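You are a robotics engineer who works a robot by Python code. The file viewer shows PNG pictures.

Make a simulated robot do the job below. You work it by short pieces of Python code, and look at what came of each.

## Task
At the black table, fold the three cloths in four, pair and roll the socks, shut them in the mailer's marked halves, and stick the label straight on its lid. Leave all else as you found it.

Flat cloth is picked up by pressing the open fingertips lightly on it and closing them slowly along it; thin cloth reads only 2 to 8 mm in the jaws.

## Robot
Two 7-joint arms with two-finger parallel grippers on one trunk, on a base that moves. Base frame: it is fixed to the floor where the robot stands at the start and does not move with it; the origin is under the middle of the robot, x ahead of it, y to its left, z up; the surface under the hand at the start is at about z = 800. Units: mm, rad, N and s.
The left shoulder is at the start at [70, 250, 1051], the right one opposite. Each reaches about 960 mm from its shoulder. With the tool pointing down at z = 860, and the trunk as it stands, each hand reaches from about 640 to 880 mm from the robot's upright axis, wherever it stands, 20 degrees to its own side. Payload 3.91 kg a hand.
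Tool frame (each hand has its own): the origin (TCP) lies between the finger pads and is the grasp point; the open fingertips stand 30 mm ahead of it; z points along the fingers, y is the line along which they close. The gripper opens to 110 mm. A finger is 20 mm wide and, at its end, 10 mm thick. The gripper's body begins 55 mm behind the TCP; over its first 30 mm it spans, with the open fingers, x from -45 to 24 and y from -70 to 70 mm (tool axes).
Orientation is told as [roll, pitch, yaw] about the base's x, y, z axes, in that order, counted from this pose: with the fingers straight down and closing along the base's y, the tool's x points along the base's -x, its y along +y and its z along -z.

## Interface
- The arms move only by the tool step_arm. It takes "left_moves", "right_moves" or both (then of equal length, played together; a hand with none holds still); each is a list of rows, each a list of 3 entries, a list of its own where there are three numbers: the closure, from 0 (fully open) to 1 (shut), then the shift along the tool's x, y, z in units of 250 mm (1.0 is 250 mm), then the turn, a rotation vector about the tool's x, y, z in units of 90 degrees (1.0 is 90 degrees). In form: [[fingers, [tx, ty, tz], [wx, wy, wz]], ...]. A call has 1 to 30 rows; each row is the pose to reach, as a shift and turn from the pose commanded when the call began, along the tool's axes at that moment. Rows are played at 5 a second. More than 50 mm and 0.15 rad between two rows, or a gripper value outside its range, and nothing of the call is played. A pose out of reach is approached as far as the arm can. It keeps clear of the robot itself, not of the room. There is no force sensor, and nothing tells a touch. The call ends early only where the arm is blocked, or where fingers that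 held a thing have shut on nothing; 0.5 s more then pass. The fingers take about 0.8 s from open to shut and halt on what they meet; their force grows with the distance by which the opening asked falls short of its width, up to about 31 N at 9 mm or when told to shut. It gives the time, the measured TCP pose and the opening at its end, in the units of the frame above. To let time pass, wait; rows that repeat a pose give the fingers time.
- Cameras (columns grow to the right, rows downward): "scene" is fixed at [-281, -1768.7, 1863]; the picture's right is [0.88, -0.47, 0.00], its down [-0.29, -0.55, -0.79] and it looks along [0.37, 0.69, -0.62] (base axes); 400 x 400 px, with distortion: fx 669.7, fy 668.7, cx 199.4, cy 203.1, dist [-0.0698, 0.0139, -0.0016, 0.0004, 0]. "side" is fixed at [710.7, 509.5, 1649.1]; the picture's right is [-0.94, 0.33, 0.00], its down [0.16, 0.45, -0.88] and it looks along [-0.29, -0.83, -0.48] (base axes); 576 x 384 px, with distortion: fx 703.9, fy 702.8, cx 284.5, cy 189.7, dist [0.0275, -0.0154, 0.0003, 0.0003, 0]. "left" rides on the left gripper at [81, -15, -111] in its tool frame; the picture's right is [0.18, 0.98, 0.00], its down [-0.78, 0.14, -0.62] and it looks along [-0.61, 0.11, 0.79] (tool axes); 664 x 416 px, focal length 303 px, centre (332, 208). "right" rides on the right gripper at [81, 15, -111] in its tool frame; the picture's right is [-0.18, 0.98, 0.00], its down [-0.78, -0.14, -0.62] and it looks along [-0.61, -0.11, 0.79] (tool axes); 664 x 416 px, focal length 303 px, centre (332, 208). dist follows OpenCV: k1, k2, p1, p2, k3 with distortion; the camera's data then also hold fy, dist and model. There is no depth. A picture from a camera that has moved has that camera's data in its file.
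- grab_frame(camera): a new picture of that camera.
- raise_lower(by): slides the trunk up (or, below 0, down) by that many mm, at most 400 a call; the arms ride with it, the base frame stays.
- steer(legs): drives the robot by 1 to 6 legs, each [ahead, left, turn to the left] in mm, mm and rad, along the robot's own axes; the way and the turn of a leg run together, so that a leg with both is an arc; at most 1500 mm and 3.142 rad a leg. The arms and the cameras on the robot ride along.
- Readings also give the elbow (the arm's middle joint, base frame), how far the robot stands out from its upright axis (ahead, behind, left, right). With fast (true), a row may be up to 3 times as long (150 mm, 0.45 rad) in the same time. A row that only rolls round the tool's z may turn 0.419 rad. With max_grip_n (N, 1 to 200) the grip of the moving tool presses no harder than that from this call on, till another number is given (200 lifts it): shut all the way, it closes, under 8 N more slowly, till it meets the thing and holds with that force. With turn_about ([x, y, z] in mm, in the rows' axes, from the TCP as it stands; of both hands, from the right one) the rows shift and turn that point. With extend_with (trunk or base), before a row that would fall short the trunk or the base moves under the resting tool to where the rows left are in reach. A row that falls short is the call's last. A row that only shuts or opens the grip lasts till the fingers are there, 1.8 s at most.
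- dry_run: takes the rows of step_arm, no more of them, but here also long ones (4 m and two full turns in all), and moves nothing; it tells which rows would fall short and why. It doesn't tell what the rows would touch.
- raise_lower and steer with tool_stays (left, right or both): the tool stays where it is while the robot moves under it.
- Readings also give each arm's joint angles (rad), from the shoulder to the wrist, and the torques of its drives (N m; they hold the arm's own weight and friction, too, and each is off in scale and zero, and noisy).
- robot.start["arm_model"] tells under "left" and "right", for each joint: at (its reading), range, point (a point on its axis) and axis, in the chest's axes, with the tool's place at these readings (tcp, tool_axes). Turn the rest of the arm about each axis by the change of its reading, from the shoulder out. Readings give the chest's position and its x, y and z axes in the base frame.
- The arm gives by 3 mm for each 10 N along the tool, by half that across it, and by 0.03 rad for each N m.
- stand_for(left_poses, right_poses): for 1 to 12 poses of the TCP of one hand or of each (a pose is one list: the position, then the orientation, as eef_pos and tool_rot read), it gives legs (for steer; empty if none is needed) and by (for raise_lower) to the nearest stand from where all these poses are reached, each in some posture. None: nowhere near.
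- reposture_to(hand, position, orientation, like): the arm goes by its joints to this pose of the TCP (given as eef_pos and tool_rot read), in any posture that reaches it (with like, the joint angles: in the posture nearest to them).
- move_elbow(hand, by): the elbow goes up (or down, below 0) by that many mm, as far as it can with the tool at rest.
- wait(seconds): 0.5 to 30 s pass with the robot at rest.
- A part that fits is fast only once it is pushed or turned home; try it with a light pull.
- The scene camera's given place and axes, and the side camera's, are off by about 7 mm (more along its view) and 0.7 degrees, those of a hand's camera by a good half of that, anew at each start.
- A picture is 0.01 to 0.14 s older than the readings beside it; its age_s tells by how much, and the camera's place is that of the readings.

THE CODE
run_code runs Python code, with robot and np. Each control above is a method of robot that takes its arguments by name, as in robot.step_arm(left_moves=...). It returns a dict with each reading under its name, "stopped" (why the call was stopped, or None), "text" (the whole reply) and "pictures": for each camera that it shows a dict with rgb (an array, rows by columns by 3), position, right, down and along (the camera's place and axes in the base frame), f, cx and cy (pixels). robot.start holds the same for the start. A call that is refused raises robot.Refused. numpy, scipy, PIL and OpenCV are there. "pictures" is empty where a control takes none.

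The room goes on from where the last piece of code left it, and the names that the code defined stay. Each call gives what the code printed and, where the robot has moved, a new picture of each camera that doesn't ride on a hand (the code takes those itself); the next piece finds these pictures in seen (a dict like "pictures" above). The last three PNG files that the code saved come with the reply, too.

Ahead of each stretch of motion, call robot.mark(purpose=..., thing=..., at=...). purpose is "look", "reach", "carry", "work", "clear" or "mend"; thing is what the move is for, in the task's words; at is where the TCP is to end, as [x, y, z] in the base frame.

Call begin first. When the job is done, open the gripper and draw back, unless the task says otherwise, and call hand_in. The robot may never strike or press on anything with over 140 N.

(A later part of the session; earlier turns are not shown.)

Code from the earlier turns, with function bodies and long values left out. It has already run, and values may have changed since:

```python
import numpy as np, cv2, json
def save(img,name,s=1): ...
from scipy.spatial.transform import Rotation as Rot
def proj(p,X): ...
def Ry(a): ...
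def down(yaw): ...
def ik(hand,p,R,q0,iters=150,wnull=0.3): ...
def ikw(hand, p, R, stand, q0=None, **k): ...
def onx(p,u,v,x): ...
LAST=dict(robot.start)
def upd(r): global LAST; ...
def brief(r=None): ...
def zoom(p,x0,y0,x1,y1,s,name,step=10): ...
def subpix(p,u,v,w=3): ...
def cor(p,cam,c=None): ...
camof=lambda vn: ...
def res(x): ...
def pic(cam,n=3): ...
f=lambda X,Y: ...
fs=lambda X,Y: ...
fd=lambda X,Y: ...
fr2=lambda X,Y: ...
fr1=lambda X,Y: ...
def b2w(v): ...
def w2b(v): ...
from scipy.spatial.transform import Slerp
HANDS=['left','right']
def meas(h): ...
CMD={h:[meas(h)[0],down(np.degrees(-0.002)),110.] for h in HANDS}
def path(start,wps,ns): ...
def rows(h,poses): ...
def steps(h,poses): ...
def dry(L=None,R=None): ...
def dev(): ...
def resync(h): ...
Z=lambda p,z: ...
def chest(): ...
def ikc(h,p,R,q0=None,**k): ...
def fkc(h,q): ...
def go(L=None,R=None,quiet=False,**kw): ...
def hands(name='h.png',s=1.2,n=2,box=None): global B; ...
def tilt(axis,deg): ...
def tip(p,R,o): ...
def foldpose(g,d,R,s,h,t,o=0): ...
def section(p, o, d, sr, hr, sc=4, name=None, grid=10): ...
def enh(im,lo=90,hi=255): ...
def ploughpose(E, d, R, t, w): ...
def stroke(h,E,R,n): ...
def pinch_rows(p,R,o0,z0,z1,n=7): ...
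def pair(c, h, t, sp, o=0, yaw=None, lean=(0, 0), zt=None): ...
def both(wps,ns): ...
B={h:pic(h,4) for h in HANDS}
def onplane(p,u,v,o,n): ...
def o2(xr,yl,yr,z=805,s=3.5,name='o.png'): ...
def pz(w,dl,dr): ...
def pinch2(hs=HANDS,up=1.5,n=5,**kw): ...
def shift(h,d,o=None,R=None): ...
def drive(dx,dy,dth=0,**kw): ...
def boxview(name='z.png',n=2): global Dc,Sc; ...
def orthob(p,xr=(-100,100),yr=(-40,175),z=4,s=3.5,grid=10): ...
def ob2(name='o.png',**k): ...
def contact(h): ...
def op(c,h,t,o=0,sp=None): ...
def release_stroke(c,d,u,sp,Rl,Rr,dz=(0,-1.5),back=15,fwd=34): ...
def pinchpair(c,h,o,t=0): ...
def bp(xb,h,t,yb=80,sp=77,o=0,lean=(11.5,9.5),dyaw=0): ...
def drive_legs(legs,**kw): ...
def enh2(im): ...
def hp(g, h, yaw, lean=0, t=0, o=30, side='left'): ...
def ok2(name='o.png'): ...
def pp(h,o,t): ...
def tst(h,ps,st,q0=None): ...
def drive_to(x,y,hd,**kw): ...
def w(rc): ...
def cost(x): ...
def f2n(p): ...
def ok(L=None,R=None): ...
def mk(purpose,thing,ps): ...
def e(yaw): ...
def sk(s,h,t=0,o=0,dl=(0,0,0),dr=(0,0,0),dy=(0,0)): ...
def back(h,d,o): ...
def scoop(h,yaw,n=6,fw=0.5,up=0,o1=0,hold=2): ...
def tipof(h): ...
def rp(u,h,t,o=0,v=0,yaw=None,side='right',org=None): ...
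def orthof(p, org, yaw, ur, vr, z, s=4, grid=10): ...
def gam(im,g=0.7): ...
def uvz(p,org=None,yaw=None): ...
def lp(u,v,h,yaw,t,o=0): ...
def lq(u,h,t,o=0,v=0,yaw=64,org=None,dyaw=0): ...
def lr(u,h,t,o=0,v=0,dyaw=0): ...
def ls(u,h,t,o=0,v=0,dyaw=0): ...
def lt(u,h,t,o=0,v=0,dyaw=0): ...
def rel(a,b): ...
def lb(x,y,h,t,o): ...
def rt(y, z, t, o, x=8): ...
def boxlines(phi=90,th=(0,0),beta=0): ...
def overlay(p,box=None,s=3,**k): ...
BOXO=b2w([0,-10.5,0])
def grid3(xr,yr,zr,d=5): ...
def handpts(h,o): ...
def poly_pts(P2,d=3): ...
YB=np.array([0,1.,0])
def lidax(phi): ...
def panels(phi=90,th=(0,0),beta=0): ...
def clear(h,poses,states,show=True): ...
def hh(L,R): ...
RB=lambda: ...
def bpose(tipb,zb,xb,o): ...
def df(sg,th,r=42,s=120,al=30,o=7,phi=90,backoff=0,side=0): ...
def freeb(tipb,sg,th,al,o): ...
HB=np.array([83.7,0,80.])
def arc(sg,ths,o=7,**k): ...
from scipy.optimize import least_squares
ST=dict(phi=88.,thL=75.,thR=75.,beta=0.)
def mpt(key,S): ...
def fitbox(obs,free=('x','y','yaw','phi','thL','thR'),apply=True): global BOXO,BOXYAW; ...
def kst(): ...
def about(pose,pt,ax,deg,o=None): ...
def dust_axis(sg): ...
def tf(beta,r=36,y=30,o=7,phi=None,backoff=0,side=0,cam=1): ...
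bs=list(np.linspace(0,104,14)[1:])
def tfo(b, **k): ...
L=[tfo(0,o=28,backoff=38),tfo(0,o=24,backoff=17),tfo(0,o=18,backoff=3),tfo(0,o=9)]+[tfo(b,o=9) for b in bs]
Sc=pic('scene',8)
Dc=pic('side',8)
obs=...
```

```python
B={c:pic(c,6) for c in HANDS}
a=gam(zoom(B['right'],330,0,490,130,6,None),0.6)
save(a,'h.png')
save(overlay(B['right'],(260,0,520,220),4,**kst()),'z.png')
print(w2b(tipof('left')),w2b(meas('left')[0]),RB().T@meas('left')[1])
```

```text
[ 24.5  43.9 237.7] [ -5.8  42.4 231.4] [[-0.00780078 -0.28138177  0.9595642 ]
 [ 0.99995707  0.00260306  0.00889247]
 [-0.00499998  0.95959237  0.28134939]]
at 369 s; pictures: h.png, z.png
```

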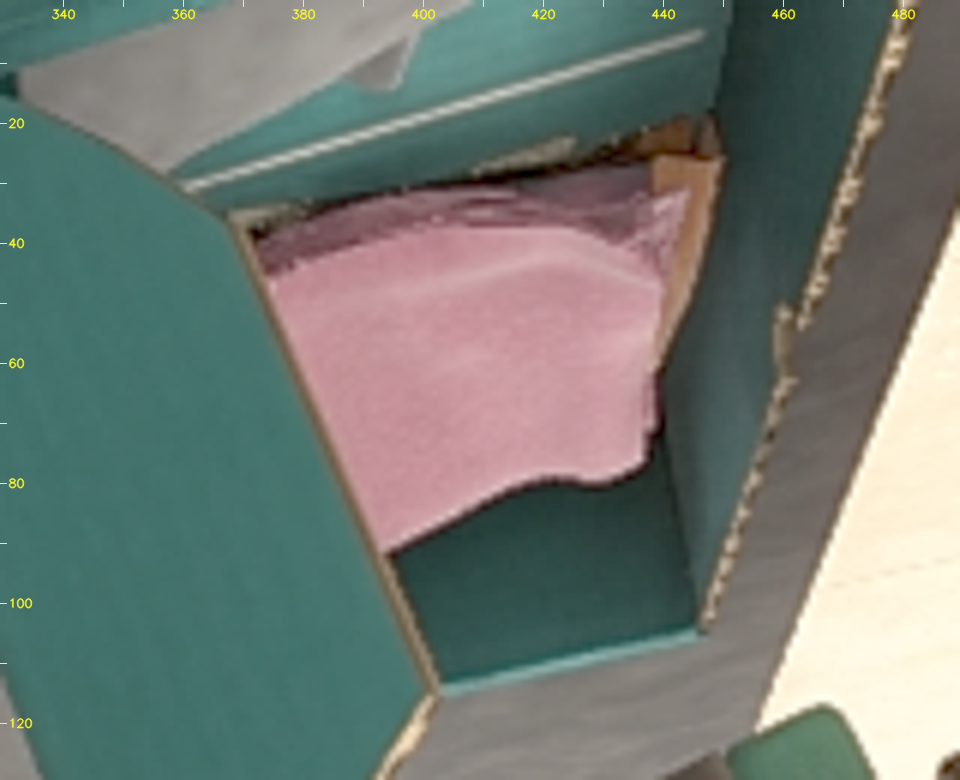

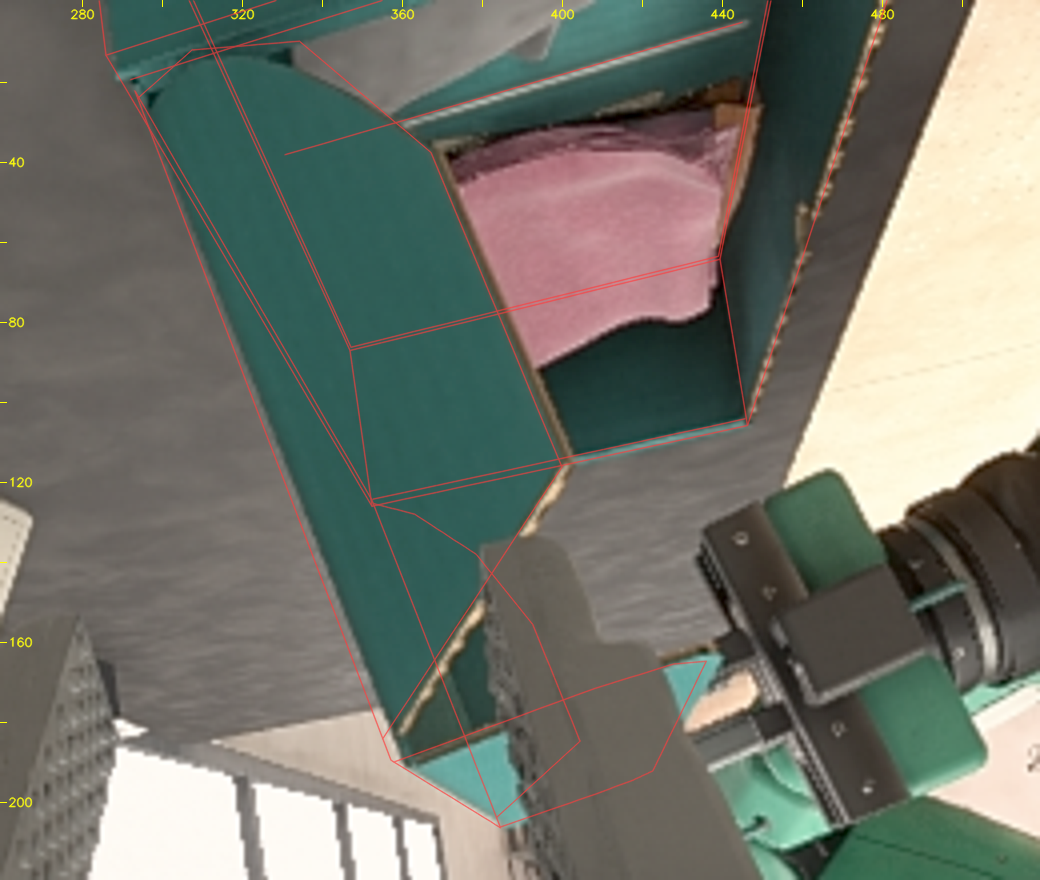

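```python
def vb(sg,phi,s=120,r=32,gam_=35,al=30,cam=1,backoff=0,th=90,gapA=0,o=None):
    """V-block over the lid's side edge: inner tip edge of finger B on the dust flap (radius r, angle th), finger A on the lid's back"""
    d,n=lidax(phi); g=np.radians(gam_); a=np.radians(al); t=np.radians(th)
    rho=sg*YB*np.cos(g)-n*np.sin(g); c=sg*YB*np.sin(g)+n*np.cos(g)
    oo=(r+1.35)/np.cos(g) if o is None else o
    Bp=HB+s*d+sg*153*YB+r*(sg*YB*np.cos(t)+n*np.sin(t))+1.35*(sg*YB*np.sin(t)-n*np.cos(t))
    M=Bp-c*oo/2+rho*10*abs(np.sin(a))
    z=-rho*np.cos(a)-d*np.sin(a); x=cam*(d*np.cos(a)-rho*np.sin(a))
    return bpose(M-z*backoff,z,x,oo)
x0,y0,hd=LAST['robot x, y, heading']; STN=(x0,y0,np.degrees(hd),LAST['chest position'][2]); print(STN)
brief()
for h,sg in (('left',1),('right',-1)):
    for cam in (1,-1):
        for al in (30,45):
            ps=[vb(sg,ph,al=al,cam=cam) for ph in (85,60,35,25)]
            print(h,cam,al)
            for t_ in tst(h,ps,STN): print('   ',t_)
            clear(h,ps,[dict(phi=ph,th=(90,90),beta=45) for ph in (85,60,35,25)])
```

```text
(-238.5, -681.1, np.float64(-2.6929016371148693), 1271.0)
t 369.0 stopped None
  left [ 217.8 -687.8 1033.4] [106.3  -0.3 -96.1] open 9.4 q [ 0.97  0.36 -1.94  2.1  -1.04 -1.89  0.07] elb [ 162. -326. 1049.]
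  right [  226.4 -1013.8  1062.2] [ -0.2 -48.3  76.1] open 50.0 q [ 1.31  1.45 -1.52  2.06  2.18 -0.86 -1.09] elb [ -128. -1331.  1255.]
  base [-238.5, -681.1, -0.047] chest [-232.0, -682.7, 1271.0]
left 1 30
    (np.float64(109.6), np.float64(0.0), 3, [1.94, 0.41, -2.57, 1.51, -2.86, -1.17, 0.74])
    (np.float64(145.7), np.float64(0.0), 3, [2.09, 0.54, -2.57, 1.91, -2.86, -0.64, 0.36])
    (np.float64(105.0), np.float64(0.0), 3, [1.99, 0.72, -2.57, 2.16, -2.49, -0.12, -0.57])
    (np.float64(0.0), np.float64(0.32), 4, [0.72, 1.09, -1.23, 2.2, -1.84, 0.63, -1.81])
left {('fing', 'lid'): (1.5, 0), ('fing', 'dustL'): (1.8, 0), ('fing', 'tuck'): (28.5, 0), ('body', 'lid'): (51.7, 3), ('body', 'dustL'): (53.4, 3), ('body', 'tuck'): (54.9, 3), ('fing', 'tray'): (17.1, 3)}
left 1 45
    (np.float64(195.4), np.float64(0.0), 3, [2.11, 0.34, -2.57, 1.66, -2.86, -0.96, 0.79])
    (np.float64(193.3), np.float64(0.0), 3, [2.23, 0.46, -2.57, 2.08, -2.86, -0.32, 0.39])
    (np.float64(0.0), np.float64(0.22), 4, [0.62, 1.02, -1.05, 2.3, -2.15, 0.88, -1.42])
    (np.float64(0.0), np.float64(0.18), 4, [0.14, 0.86, -0.62, 2.33, -2.36, 0.94, -1.67])
left {('fing', 'lid'): (1.6, 0), ('fing', 'dustL'): (1.9, 0), ('fing', 'tuck'): (21.4, 0), ('body', 'lid'): (44.0, 3), ('body', 'dustL'): (47.4, 0), ('body', 'tuck'): (45.9, 0), ('fing', 'tray'): (18.4, 3)}
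left -1 30
    (np.float64(0.0), np.float64(0.63), 6, [1.26, 0.74, -1.49, 1.5, -0.78, 1.38, 1.44])
    (np.float64(0.0), np.float64(0.62), 4, [1.07, 0.92, -1.31, 1.89, -1.17, 1.1, 1.4])
    (np.float64(0.0), np.float64(0.37), 4, [0.77, 1.04, -1.16, 2.15, -1.63, 0.82, 1.33])
    (np.float64(0.0), np.float64(0.31), 4, [0.55, 1.04, -1.02, 2.2, -1.85, 0.73, 1.28])
left {('fing', 'lid'): (1.5, 0), ('fing', 'dustL'): (1.8, 0), ('fing', 'tuck'): (28.5, 0), ('body', 'lid'): (50.4, 0), ('body', 'dustL'): (53.0, 3), ('body', 'tuck'): (53.2, 0), ('fing', 'tray'): (17.1, 3)}
left -1 45
    (np.float64(0.0), np.float64(0.54), 6, [1.13, 0.72, -1.22, 1.64, 1.97, -1.46, -1.45])
    (np.float64(0.0), np.float64(0.47), 4, [0.98, 0.91, -1.16, 2.04, 1.59, -1.15, -1.44])
    (np.float64(0.0), np.float64(0.22), 4, [0.68, 1.04, -1.12, 2.3, 0.99, -0.85, -1.39])
    (np.float64(0.0), np.float64(0.18), 4, [0.52, 1.05, -1.1, 2.33, 0.68, -0.73, -1.35])
left {('fing', 'lid'): (1.6, 0), ('fing', 'dustL'): (1.9, 0), ('fing', 'tuck'): (21.4, 0), ('body', 'lid'): (43.9, 3), ('body', 'dustL'): (47.4, 0), ('body', 'tuck'): (40.4, 0), ('fing', 'tray'): (18.4, 3)}
right 1 30
    (np.float64(0.0), np.float64(0.5), 6, [0.87, 0.86, -0.97, 1.63, 2.13, -1.5, 1.6])
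    (np.float64(0.0), np.float64(0.52), 4, [0.67, 1.02, -0.85, 1.99, 1.85, -1.2, 1.48])
    (np.float64(0.0), np.float64(0.28), 4, [0.39, 1.14, -0.79, 2.23, 1.45, -0.83, 1.36])
    (np.float64(0.0), np.float64(0.24), 4, [0.24, 1.16, -0.76, 2.28, 1.24, -0.67, 1.33])
right {('fing', 'lid'): (2.5, 0), ('fing', 'dustR'): (1.8, 0), ('fing', 'tuck'): (28.5, 0), ('body', 'lid'): (51.7, 3), ('body', 'dustR'): (53.4, 3), ('body', 'tuck'): (54.9, 3), ('fing', 'tray'): (17.1, 3)}
right 1 45
    (np.float64(0.0), np.float64(0.61), 6, [1.07, 0.92, -1.18, 1.75, 1.99, -1.4, 1.72])
    (np.float64(0.0), np.float64(0.37), 4, [0.86, 1.09, -1.07, 2.14, 1.58, -1.09, 1.74])
    (np.float64(0.0), np.float64(0.14), 4, [0.19, 1.06, -0.62, 2.38, 0.94, -0.94, 1.7])
    (np.float64(0.0), np.float64(0.11), 4, [-0.11, 0.93, -0.42, 2.4, 0.72, -0.88, 1.54])
right {('fing', 'lid'): (2.6, 3), ('fing', 'dustR'): (1.9, 0), ('fing', 'tuck'): (21.4, 0), ('body', 'lid'): (44.0, 3), ('body', 'dustR'): (47.4, 0), ('body', 'tuck'): (45.9, 0), ('fing', 'tray'): (18.4, 3)}
right -1 30
    (np.float64(0.0), np.float64(0.48), 6, [0.84, 0.84, -0.91, 1.63, 2.1, -1.53, -1.52])
    (np.float64(0.0), np.float64(0.52), 4, [0.62, 1.0, -0.79, 1.99, 1.82, -1.24, -1.65])
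    (np.float64(0.0), np.float64(0.28), 4, [0.43, 1.16, -0.85, 2.23, 1.46, -0.8, -1.78])
    (np.float64(0.0), np.float64(0.24), 4, [0.49, 1.23, -1.06, 2.28, 1.22, -0.55, -1.74])
right {('fing', 'lid'): (2.5, 0), ('fing', 'dustR'): (1.8, 0), ('fing', 'tuck'): (28.5, 0), ('body', 'lid'): (50.4, 0), ('body', 'dustR'): (53.0, 3), ('body', 'tuck'): (53.2, 0), ('fing', 'tray'): (17.1, 3)}
right -1 45
    (np.float64(0.0), np.float64(0.59), 6, [1.03, 0.91, -1.12, 1.75, 1.97, -1.42, -1.41])
    (np.float64(0.0), np.float64(0.37), 4, [0.85, 1.09, -1.06, 2.14, 1.58, -1.09, -1.4])
    (np.float64(0.0), np.float64(0.14), 4, [0.53, 1.2, -1.03, 2.38, 0.9, -0.77, -1.27])
    (np.float64(0.0), np.float64(0.11), 4, [0.34, 1.2, -0.99, 2.4, 0.52, -0.67, -1.18])
right {('fing', 'lid'): (2.6, 3), ('fing', 'dustR'): (1.9, 0), ('fing', 'tuck'): (21.4, 0), ('body', 'lid'): (43.9, 3), ('body', 'dustR'): (47.4, 0), ('body', 'tuck'): (40.4, 0), ('fing', 'tray'): (18.4, 3)}
at 369 s; pictures: none, as the robot has not moved
```

```python
wl=[tf(75,r=27,y=44,o=13,phi=80),tf(58,r=42,y=46,o=22,phi=83),tf(47,r=95,y=52,o=34,phi=85)]
preL=vb(1,85,r=40,th=46,cam=-1,o=58,backoff=28); preR=vb(-1,85,r=40,th=48,cam=-1,o=58,backoff=28)
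def mid(a,b,f,tipb,o):
    Rm=Slerp([0,1],Rot.from_matrix([a[1],b[1]]))(f).as_matrix(); return tip(b2w(tipb),Rm,o)
wl+=[mid(wl[-1],preL,0.35,(5,150,325),46),mid(wl[-1],preL,0.75,(62,222,275),56),preL]
L=path(CMD['left'],wl,[4,4,4,5,6,5])
Rr_=path(CMD['right'],[preR],[12]); Rr_=[tuple(CMD['right'])]*16+Rr_
print(w2b(preL[0]+30*preL[1][:,2]),w2b(preR[0]+30*preR[1][:,2]),w2b(tipof('right')))
print(np.degrees(np.linalg.norm(Rot.from_matrix(wl[2][1].T@preL[1]).as_rotvec())),np.degrees(np.linalg.norm(Rot.from_matrix(CMD['right'][1].T@preR[1]).as_rotvec())))
ok(L,Rr_)
clear('left',L[11:],dict(phi=85,th=(46,48),beta=45)); clear('left',L[11:],dict(phi=80,th=(46,48),beta=40)); clear('left',L[11:],dict(phi=88,th=(46,48),beta=50))
clear('right',Rr_[15:],dict(phi=85,th=(46,48),beta=45)); clear('right',Rr_[15:],dict(phi=89,th=(46,48),beta=45))
for t_ in tst('left',L[::2]+[L[-1]],STN): print(t_)
for t_ in tst('right',Rr_[15::2]+[Rr_[-1]],STN): print(t_)
```

```text
[ 84.7 189.1 214.6] [  83.7 -188.1  214.5] [  42.7 -257.9  240. ]
91.54863741825234 44.00444091959966
L 28 (np.float64(28.6), np.float64(0.112))
R 28 (np.float64(8.0), np.float64(0.064))
left hand would fall short: row 12, 13, 14, 15, 16, 17, 18, 19, 20, 21, 22, 23, 24, 25, 26, 27, 28 (row 12: the arm would meet the robot's body; short by 4.0 mm and 0.017 rad; another posture of the arm reaches the last pose; with extend_with the robot looks for a place from which the rows are in reach)
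NOT OK
left {('fing', 'tuck'): (29.0, 0), ('fing', 'dustL'): (23.7, 16), ('fing', 'lid'): (37.0, 16)}
left {('fing', 'tuck'): (17.3, 0), ('fing', 'dustL'): (32.4, 16), ('fing', 'lid'): (48.4, 16)}
left {('fing', 'tuck'): (33.5, 0), ('fing', 'lid'): (30.3, 16), ('fing', 'dustL'): (18.6, 16)}
right {('fing', 'dustR'): (23.8, 11), ('fing', 'lid'): (35.6, 12), ('fing', 'tuck'): (45.2, 12)}
right {('fing', 'dustR'): (17.2, 11), ('fing', 'lid'): (26.7, 12), ('fing', 'tuck'): (37.3, 12)}
(np.float64(0.0), np.float64(0.37), 4, [0.08, 0.27, -1.02, 2.14, -1.34, -1.02, -0.32])
(np.float64(0.0), np.float64(0.28), 4, [0.07, 0.21, -0.97, 2.23, -1.07, -1.09, -0.59])
(np.float64(0.0), np.float64(0.21), 4, [0.09, 0.13, -0.92, 2.3, -0.84, -1.24, -0.82])
(np.float64(0.0), np.float64(0.16), 4, [0.12, 0.03, -0.86, 2.35, -0.68, -1.44, -1.01])
(np.float64(0.0), np.float64(0.13), 4, [0.17, -0.08, -0.8, 2.38, -0.6, -1.64, -1.15])
(np.float64(0.0), np.float64(0.08), 4, [0.19, -0.22, -0.77, 2.43, -0.61, -1.84, -1.31])
(np.float64(5.9), np.float64(0.0), 6, [0.26, -0.31, -0.63, 2.46, -0.48, -2.01, -1.44])
(np.float64(0.0), np.float64(0.02), 4, [1.64, 0.75, -1.57, 2.49, 0.94, -1.37, 0.03])
(np.float64(0.0), np.float64(0.11), 4, [1.45, 0.99, -1.33, 2.41, 1.25, -1.2, -0.4])
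(np.float64(0.0), np.float64(0.27), 4, [1.3, 1.07, -1.18, 2.24, 1.56, -1.15, -0.8])
(np.float64(0.0), np.float64(0.49), 4, [1.14, 1.04, -1.05, 2.02, 1.81, -1.24, -1.14])
(np.float64(0.0), np.float64(0.62), 6, [1.07, 0.96, -1.0, 1.81, 1.98, -1.39, -1.36])
(np.float64(0.0), np.float64(0.51), 6, [1.05, 0.87, -1.01, 1.65, 2.06, -1.5, -1.48])
(np.float64(0.0), np.float64(0.41), 6, [1.05, 0.76, -1.05, 1.48, 2.13, -1.6, -1.58])
(np.float64(0.0), np.float64(0.36), 6, [1.04, 0.7, -1.07, 1.4, 2.16, -1.64, -1.62])
(np.float64(0.0), np.float64(0.48), 4, [0.42, 1.31, -0.5, 2.03, 1.98, -1.06, -0.96])
(np.float64(0.0), np.float64(0.55), 4, [0.38, 1.12, -0.37, 1.96, 1.93, -1.28, -1.02])
(np.float64(0.0), np.float64(0.63), 4, [0.5, 1.08, -0.49, 1.88, 1.98, -1.34, -1.13])
(np.float64(0.0), np.float64(0.6), 6, [0.61, 1.03, -0.6, 1.8, 2.03, -1.4, -1.25])
(np.float64(0.0), np.float64(0.54), 6, [0.72, 0.99, -0.72, 1.72, 2.08, -1.47, -1.36])
(np.float64(0.0), np.float64(0.47), 6, [0.81, 0.93, -0.83, 1.63, 2.12, -1.53, -1.48])
(np.float64(0.0), np.float64(0.41), 6, [0.9, 0.88, -0.93, 1.54, 2.16, -1.6, -1.59])
(np.float64(0.0), np.float64(0.41), 6, [0.9, 0.88, -0.93, 1.54, 2.16, -1.6, -1.59])
at 369 s; pictures: scene, side
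```

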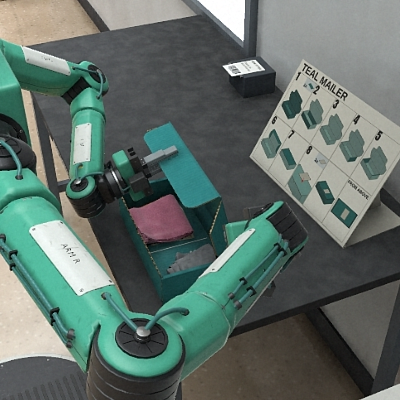

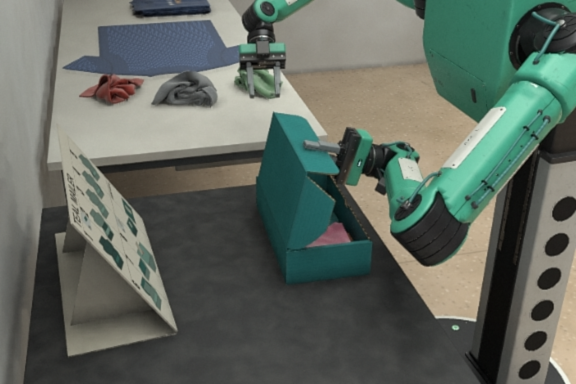

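```python
wl=[tf(75,r=27,y=44,o=13,phi=80),tf(58,r=42,y=52,o=22,phi=83),tf(46,r=78,y=95,o=38,phi=85)]
wl+=[mid(wl[-1],preL,0.38,(18,175,300),48),mid(wl[-1],preL,0.78,(66,215,258),56),preL]
L=path(CMD['left'],wl,[4,4,4,5,5,4])
Rr_=path(CMD['right'],[preR],[10]); Rr_=[tuple(CMD['right'])]*16+Rr_
ok(L,Rr_)
for stt in (dict(phi=85,th=(46,48),beta=45),dict(phi=80,th=(46,48),beta=40),dict(phi=88,th=(46,48),beta=50),dict(phi=88,th=(46,48),beta=40)): clear('left',L[11:],stt)
```

```text
L 26 (np.float64(21.9), np.float64(0.127))
R 26 (np.float64(9.6), np.float64(0.077))
every row is in reach
left {('fing', 'tuck'): (19.5, 0), ('fing', 'lid'): (37.0, 14), ('fing', 'dustL'): (23.7, 14)}
left {('fing', 'tuck'): (9.6, 0), ('fing', 'dustL'): (32.4, 14), ('fing', 'lid'): (48.4, 14)}
left {('fing', 'tuck'): (20.3, 0), ('fing', 'dustL'): (18.6, 14), ('fing', 'lid'): (30.3, 14)}
left {('fing', 'tuck'): (14.2, 2), ('fing', 'dustL'): (18.6, 14), ('fing', 'lid'): (30.3, 14)}
at 369 s; pictures: scene, side
```

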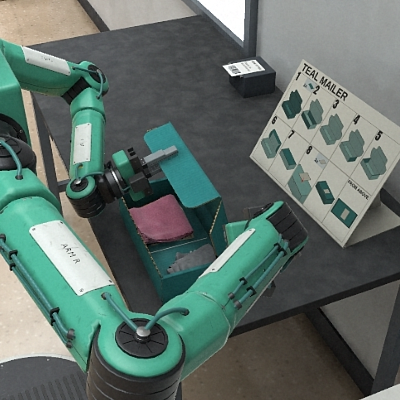

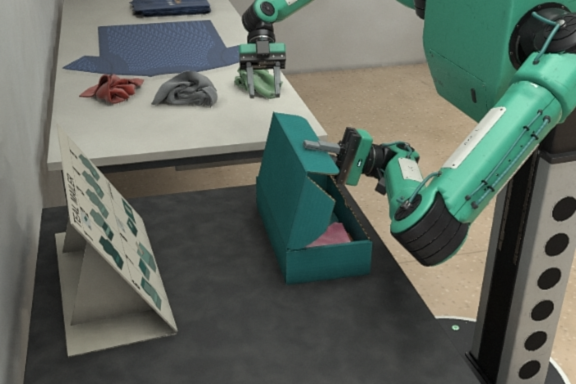

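```python
mk('clear',"mailer's tuck flap",L[:12])
r=go(L[:12])
boxview(n=6); hands()
save(np.hstack([overlay(Sc,(90,70,270,300),4,phi=85,th=(46,48),beta=45)[:880],overlay(Dc,(230,80,410,300),4,phi=85,th=(46,48),beta=45)[:880]]),'z.png')
```

```text
t 372.5 stopped None
  left [ 213.9 -634.1 1116.8] [ 51.   -0.1 -96.5] open 37.9 q [ 1.1   0.46 -1.29  2.49  0.38 -2.01 -0.12] elb [ 183. -288. 1111.]
  right [  226.3 -1013.6  1062. ] [ -0.1 -48.3  76.1] open 50.0 q [ 1.31  1.45 -1.52  2.06  2.18 -0.86 -1.09] elb [ -128. -1331.  1255.]
  base [-238.5, -681.1, -0.047] chest [-231.6, -682.3, 1271.0]
  dev left [-0.9  0.4 -0.5] [-0.002  0.     0.001] tq [24.43, 4.01, 9.4, 0.26, -0.72, 0.36, 0.14]
  dev right [-0.1 -0.3 -0.1] [ 0.005 -0.003  0.   ] tq [11.28, 3.55, 9.27, 0.55, 0.44, 0.29, 0.07]
at 372 s; pictures: scene, side, h.png, z.png
```

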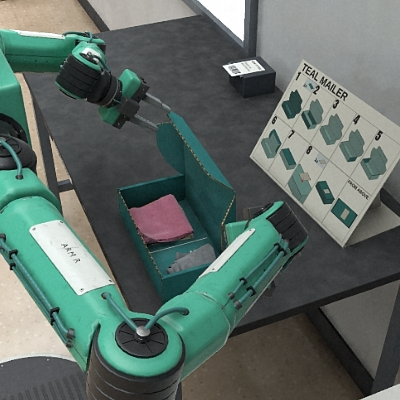

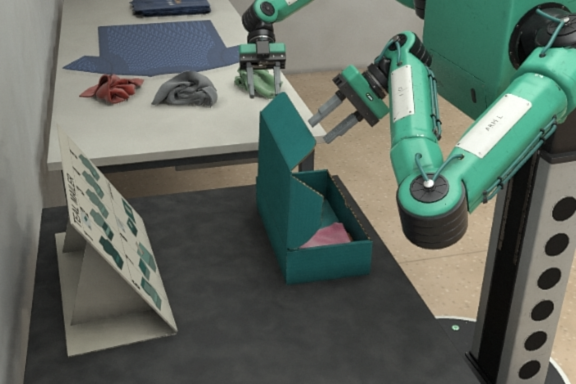

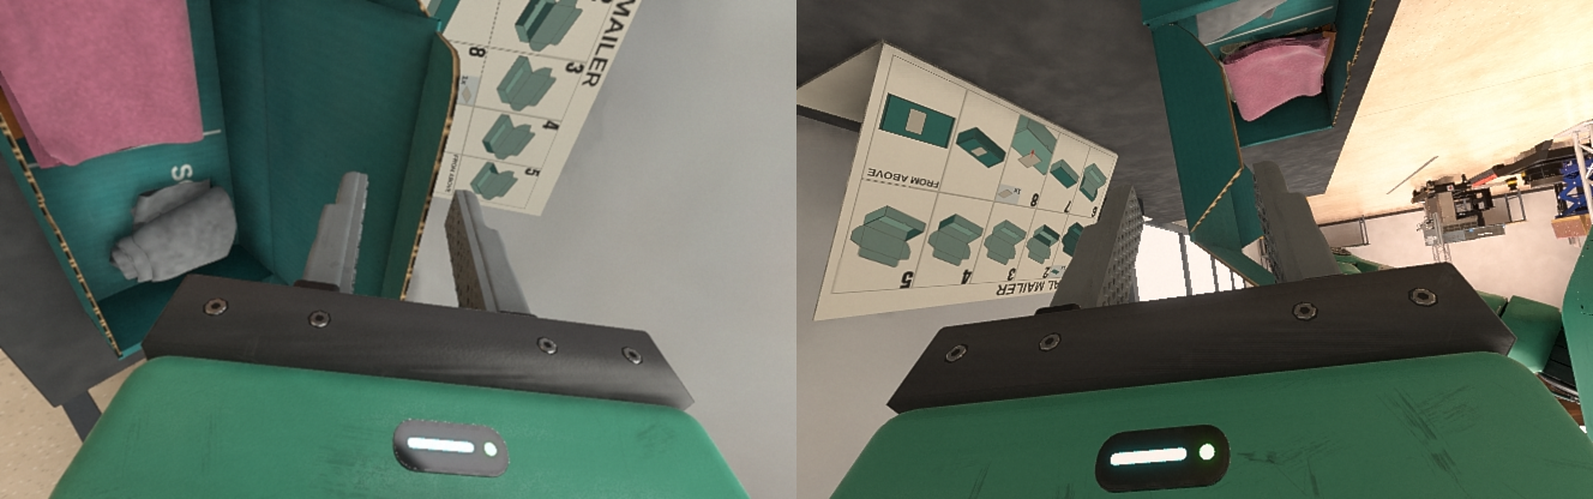

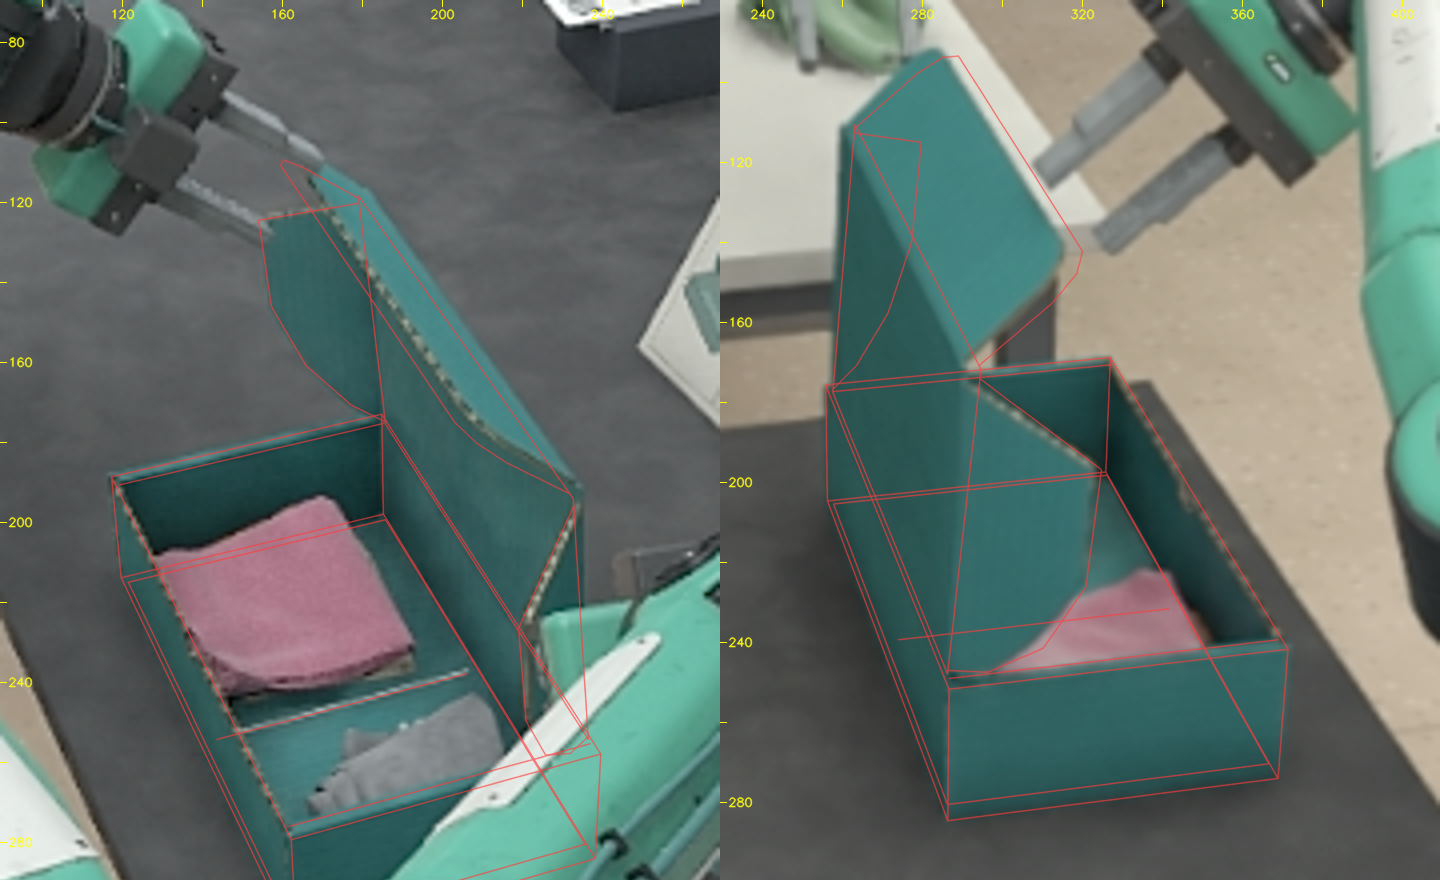

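```python
BL0=pic('left',6)
ST.update(phi=86.5,beta=43)
preL=vb(1,86.5,r=40,th=46,cam=-1,o=58,backoff=22); preR=vb(-1,86.5,r=40,th=48,cam=-1,o=58,backoff=22)
L=path(CMD['left'],[wl[3],wl[4],preL],[5,5,4]); Rr_=path(CMD['right'],[preR],[14])
clear('left',L,kst()); clear('right',Rr_,kst())
if ok(L,Rr_):
    mk('reach',"mailer's lid and dust flaps",L); r=go(L,Rr_)
boxview(n=6); hands(n=4)
save(np.hstack([overlay(B[c],None,1.2,**kst()) for c in HANDS]),'h.png')
save(np.hstack([overlay(Sc,(90,70,270,300),4,**kst())[:880],overlay(Dc,(230,80,410,300),4,**kst())[:880]]),'z.png')
save(gam(zoom(BL0,0,0,260,330,3,None),0.65),'w.png')
```

```text
left {('fing', 'tuck'): (17.3, 0), ('fing', 'lid'): (32.6, 13), ('fing', 'dustL'): (18.5, 13)}
right {('fing', 'dustR'): (19.1, 11), ('fing', 'lid'): (31.3, 13), ('fing', 'tuck'): (43.1, 12)}
L 14 (np.float64(22.9), np.float64(0.127))
R 14 (np.float64(7.2), np.float64(0.055))
every row is in reach
t 375.7 stopped None
  left [ 340.7 -536.  1028.6] [   5.3  -58.  -136.1] open 55.9 q [ 0.93  0.65 -0.89  1.42  2.06 -1.73 -1.55] elb [ 127. -217. 1085.]
  right [ 293.1 -945.2 1029.1] [ -5.6 -57.8 123.5] open 58.8 q [ 1.26  0.97 -1.48  1.56  2.42 -1.41 -1.74] elb [   41. -1262.  1199.]
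  base [-238.4, -681.1, -0.047] chest [-229.8, -681.7, 1270.5]
  dev left [-0.2  1.1 -0.6] [-0.001  0.002  0.   ] tq [31.76, 10.2, 11.54, 1.92, 0.91, 0.28, 0.15]
  dev right [-0.1  0.4 -0.1] [ 0.    -0.002  0.004] tq [19.66, 3.66, 10.02, 1.24, 0.67, -0.04, 0.15]
at 376 s; pictures: scene, side, h.png, z.png, w.png
```

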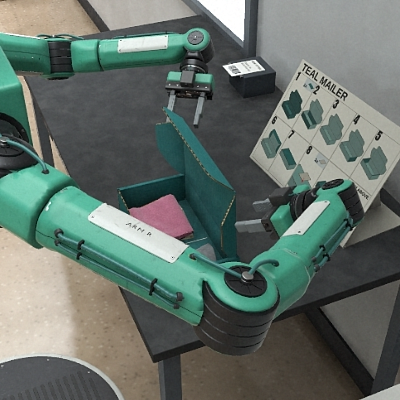

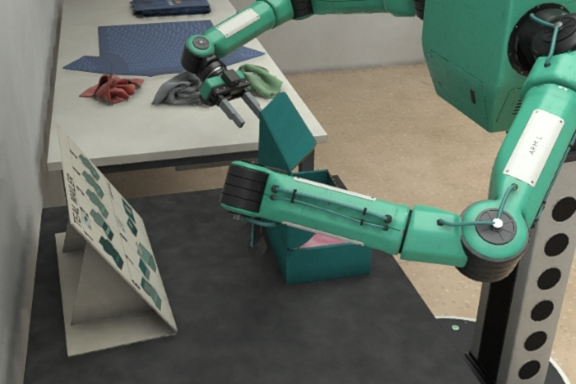

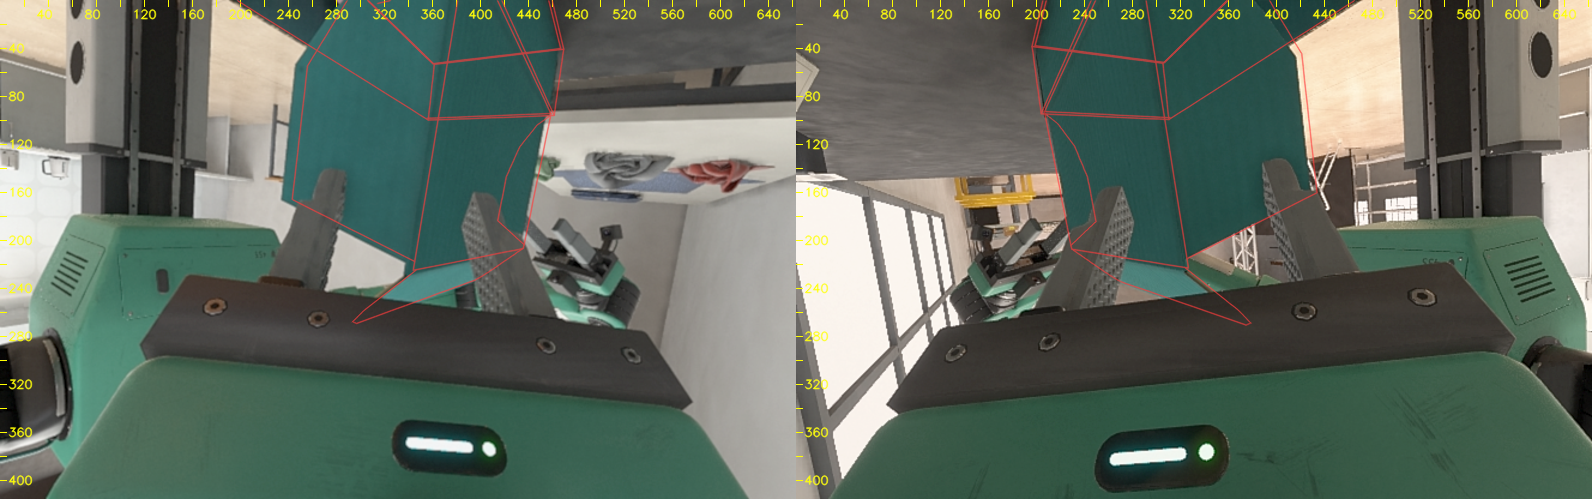

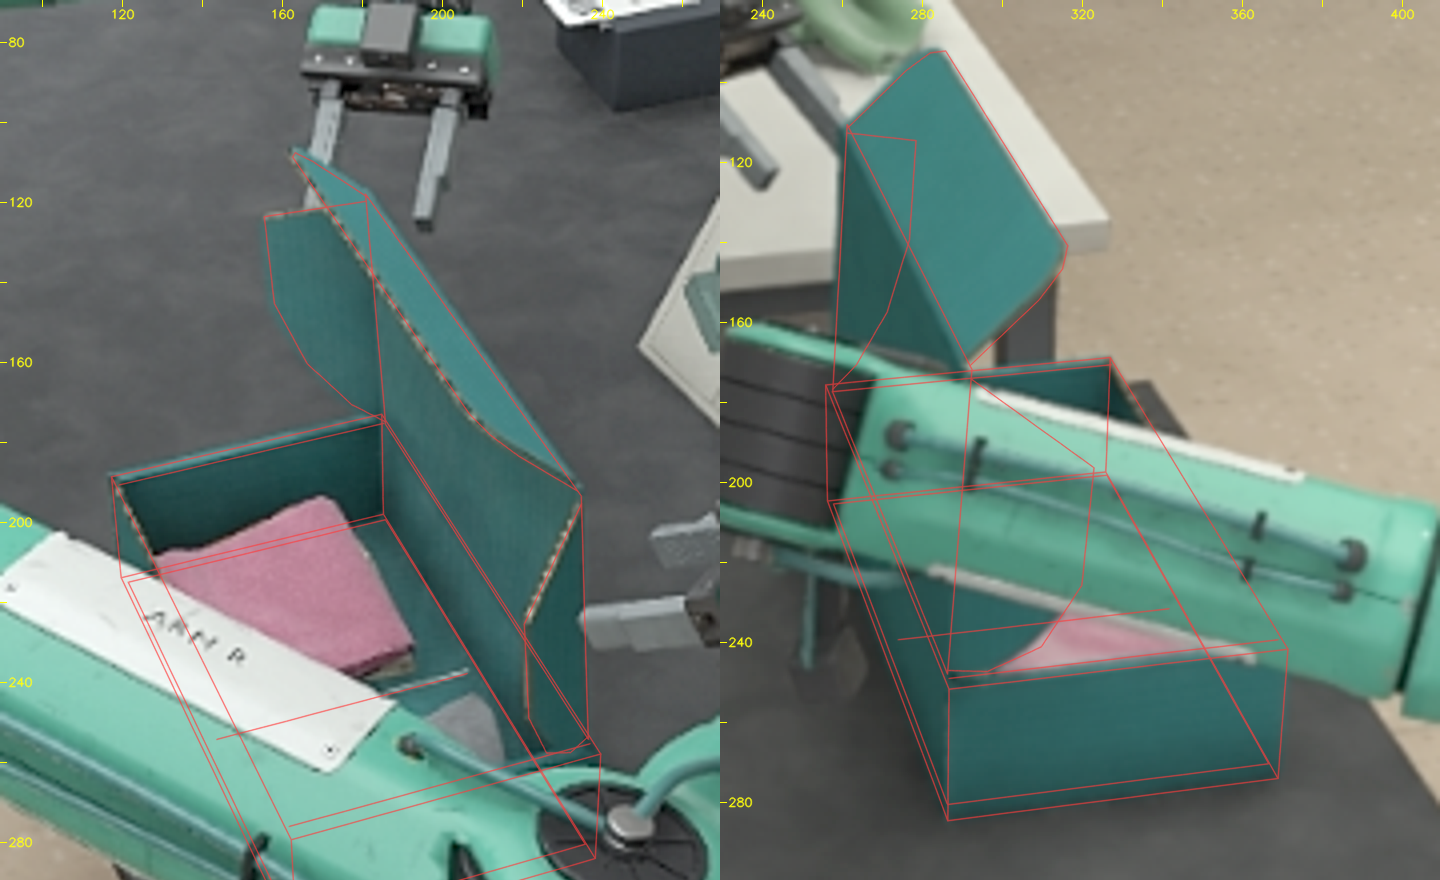

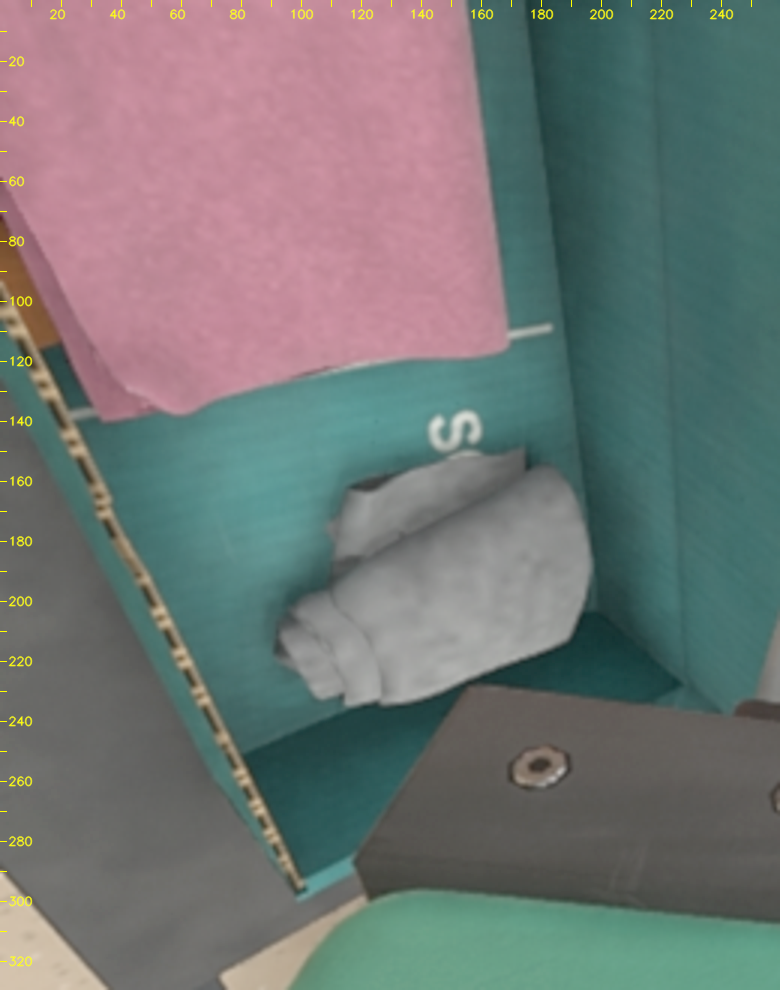

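```python
save(np.hstack([overlay(B['left'],(215,0,485,290),3,**kst()),overlay(B['right'],(185,0,455,290),3,**kst())]),'h.png')
```

```text
at 376 s; pictures: h.png
```

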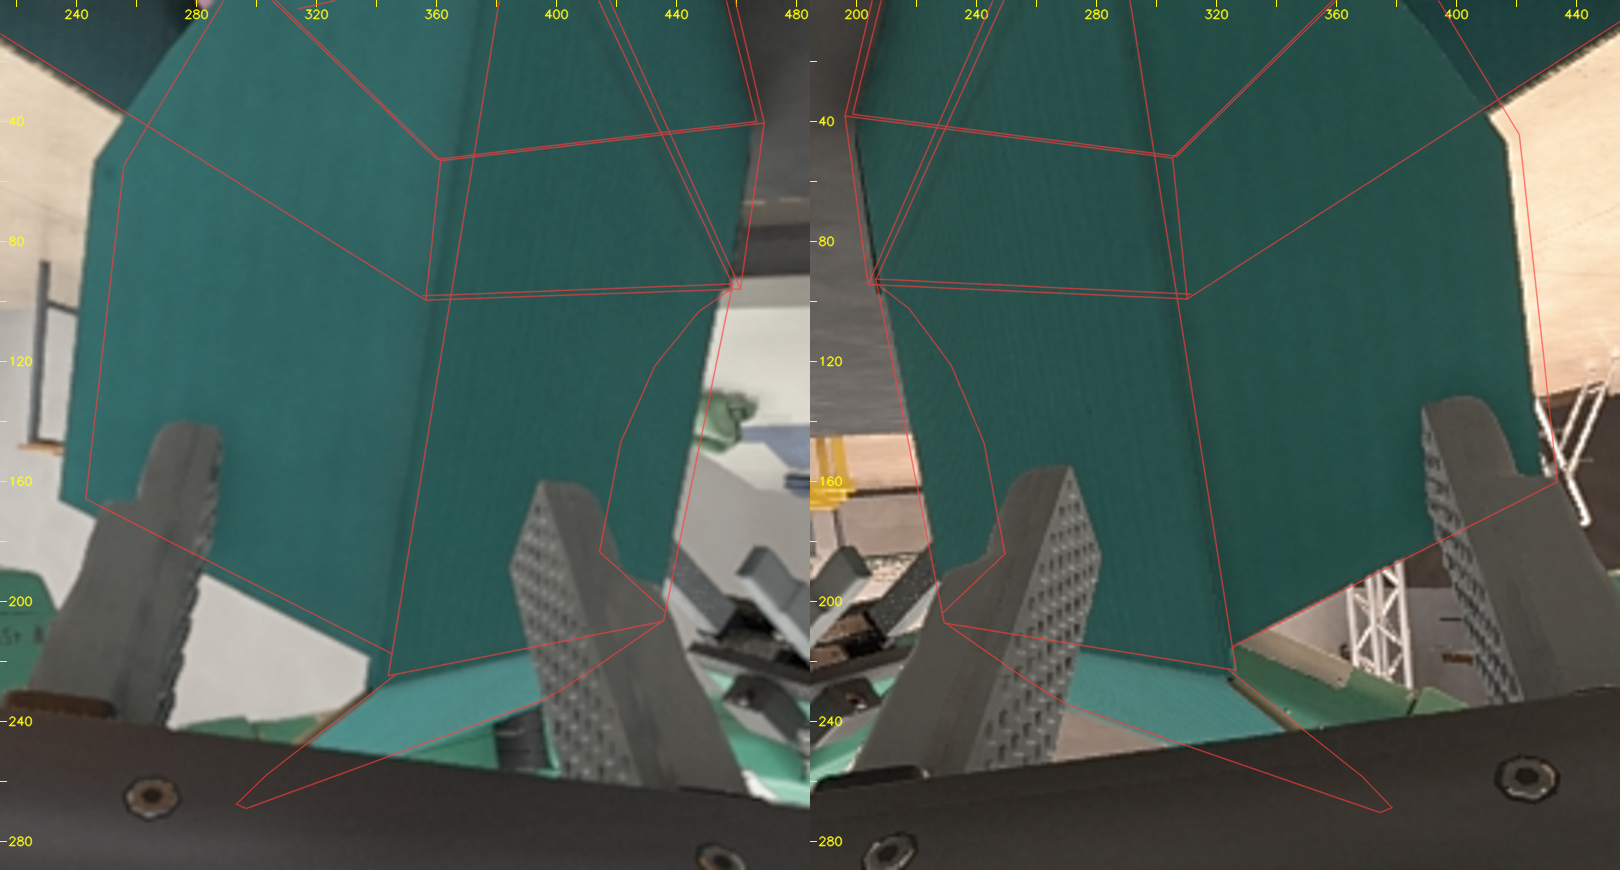

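```python
def handoff(p,obs,S,reg=0.25):
    def res(v):
        out=[]
        for key,u,w in obs:
            W=b2w(mpt(key,S))+RB()@v; dist=np.linalg.norm(W-p['position']); out+=list((proj(p,W)-[u,w])*dist/p['f'])
        return np.r_[out,reg*v]
    r=least_squares(res,np.zeros(3)); print(r.x.round(1),r.fun.round(1)); return r.x
S_=dict(ST)
oL=handoff(B['left'],[(('d',1,139,68),235,166),(('d',1,76,68),246,53),(('d',1,163,0),338,218.5)],S_)
oR=handoff(B['right'],[(('d',-1,76,68),416.5,46),(('d',-1,163,0),325.5,215.5),(('d',-1,139,68),429,161)],S_)
# where the fingertips' pad corners show, against the model of the hand
for h in HANDS:
    p,Rm=meas(h); o=LAST[h+'_opening']
    print(h,[np.round(proj(B[h],p+Rm@[sx,sy*o/2,30]),1).tolist() for sy in (-1,1) for sx in (10,-10)])
```

```text
[-1.7  3.9  0.6] [-0.4 -0.   0.5  0.3  0.2 -0.3 -0.4  1.   0.2]
[1.  2.9 0. ] [ 0.6  0.5 -1.2 -0.4  0.7 -0.2  0.2  0.7  0. ]
left [[289.9, 141.3], [286.7, 174.2], [395.2, 158.4], [384.6, 189.0]]
right [[271.2, 152.8], [282.1, 185.2], [387.4, 133.3], [390.0, 168.5]]
at 376 s; pictures: none, as the robot has not moved
```

```python
BOXO=BOXO+RB()@[0,3.3,0]
OFF={'left':np.array([-1.7,0,0]),'right':np.array([1.0,0,0])}
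def vbo(h,phi,**k):
    p,Rm,o=vb(1 if h=='left' else -1,phi,cam=-1,**k); return (p+RB()@OFF[h],Rm,o)
K=[dict(phi=86,r=39,th=47,o=54),dict(phi=83,r=35,th=71,o=47),dict(phi=76,r=32,th=96,o=41)]
L,Rr_=both([(vbo('left',**k),vbo('right',**k)) for k in K],[4,4,5])
if ok(L,Rr_):
    mk('work',"mailer's dust flaps",L); r=go(L,Rr_)
ST.update(phi=76,thL=96,thR=96)
boxview(n=6); hands(n=4)
save(np.hstack([overlay(B['left'],(215,0,485,290),3,**kst()),overlay(B['right'],(185,0,455,290),3,**kst())]),'h.png')
save(np.hstack([overlay(Sc,(90,70,270,300),4,**kst())[:880],overlay(Dc,(230,80,410,300),4,**kst())[:880]]),'z.png')
```

```text
L 13 (np.float64(6.3), np.float64(0.024))
R 13 (np.float64(6.9), np.float64(0.024))
every row is in reach
t 378.5 stopped None
  left [ 289.1 -568.  1013.4] [  18.1  -50.5 -146.7] open 42.0 q [ 0.84  0.71 -0.9   1.69  1.95 -1.52 -1.56] elb [  98. -195. 1073.]
  right [ 254.7 -897.5 1014.2] [-18.1 -50.5 133.6] open 41.8 q [ 1.24  1.01 -1.5   1.8   2.28 -1.16 -1.72] elb [   25. -1272.  1199.]
  base [-238.5, -681.1, -0.047] chest [-230.7, -681.3, 1271.6]
  dev left [-0.3  1.7 -0.2] [-0.     0.001 -0.003] tq [27.0, 9.12, 10.99, 1.69, 0.64, 0.55, 0.07]
  dev right [ 0.1 -0.4  0.6] [0.    0.001 0.003] tq [18.02, 2.86, 9.31, 1.09, 0.57, 0.08, 0.14]
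at 379 s; pictures: scene, side, h.png, z.png
```

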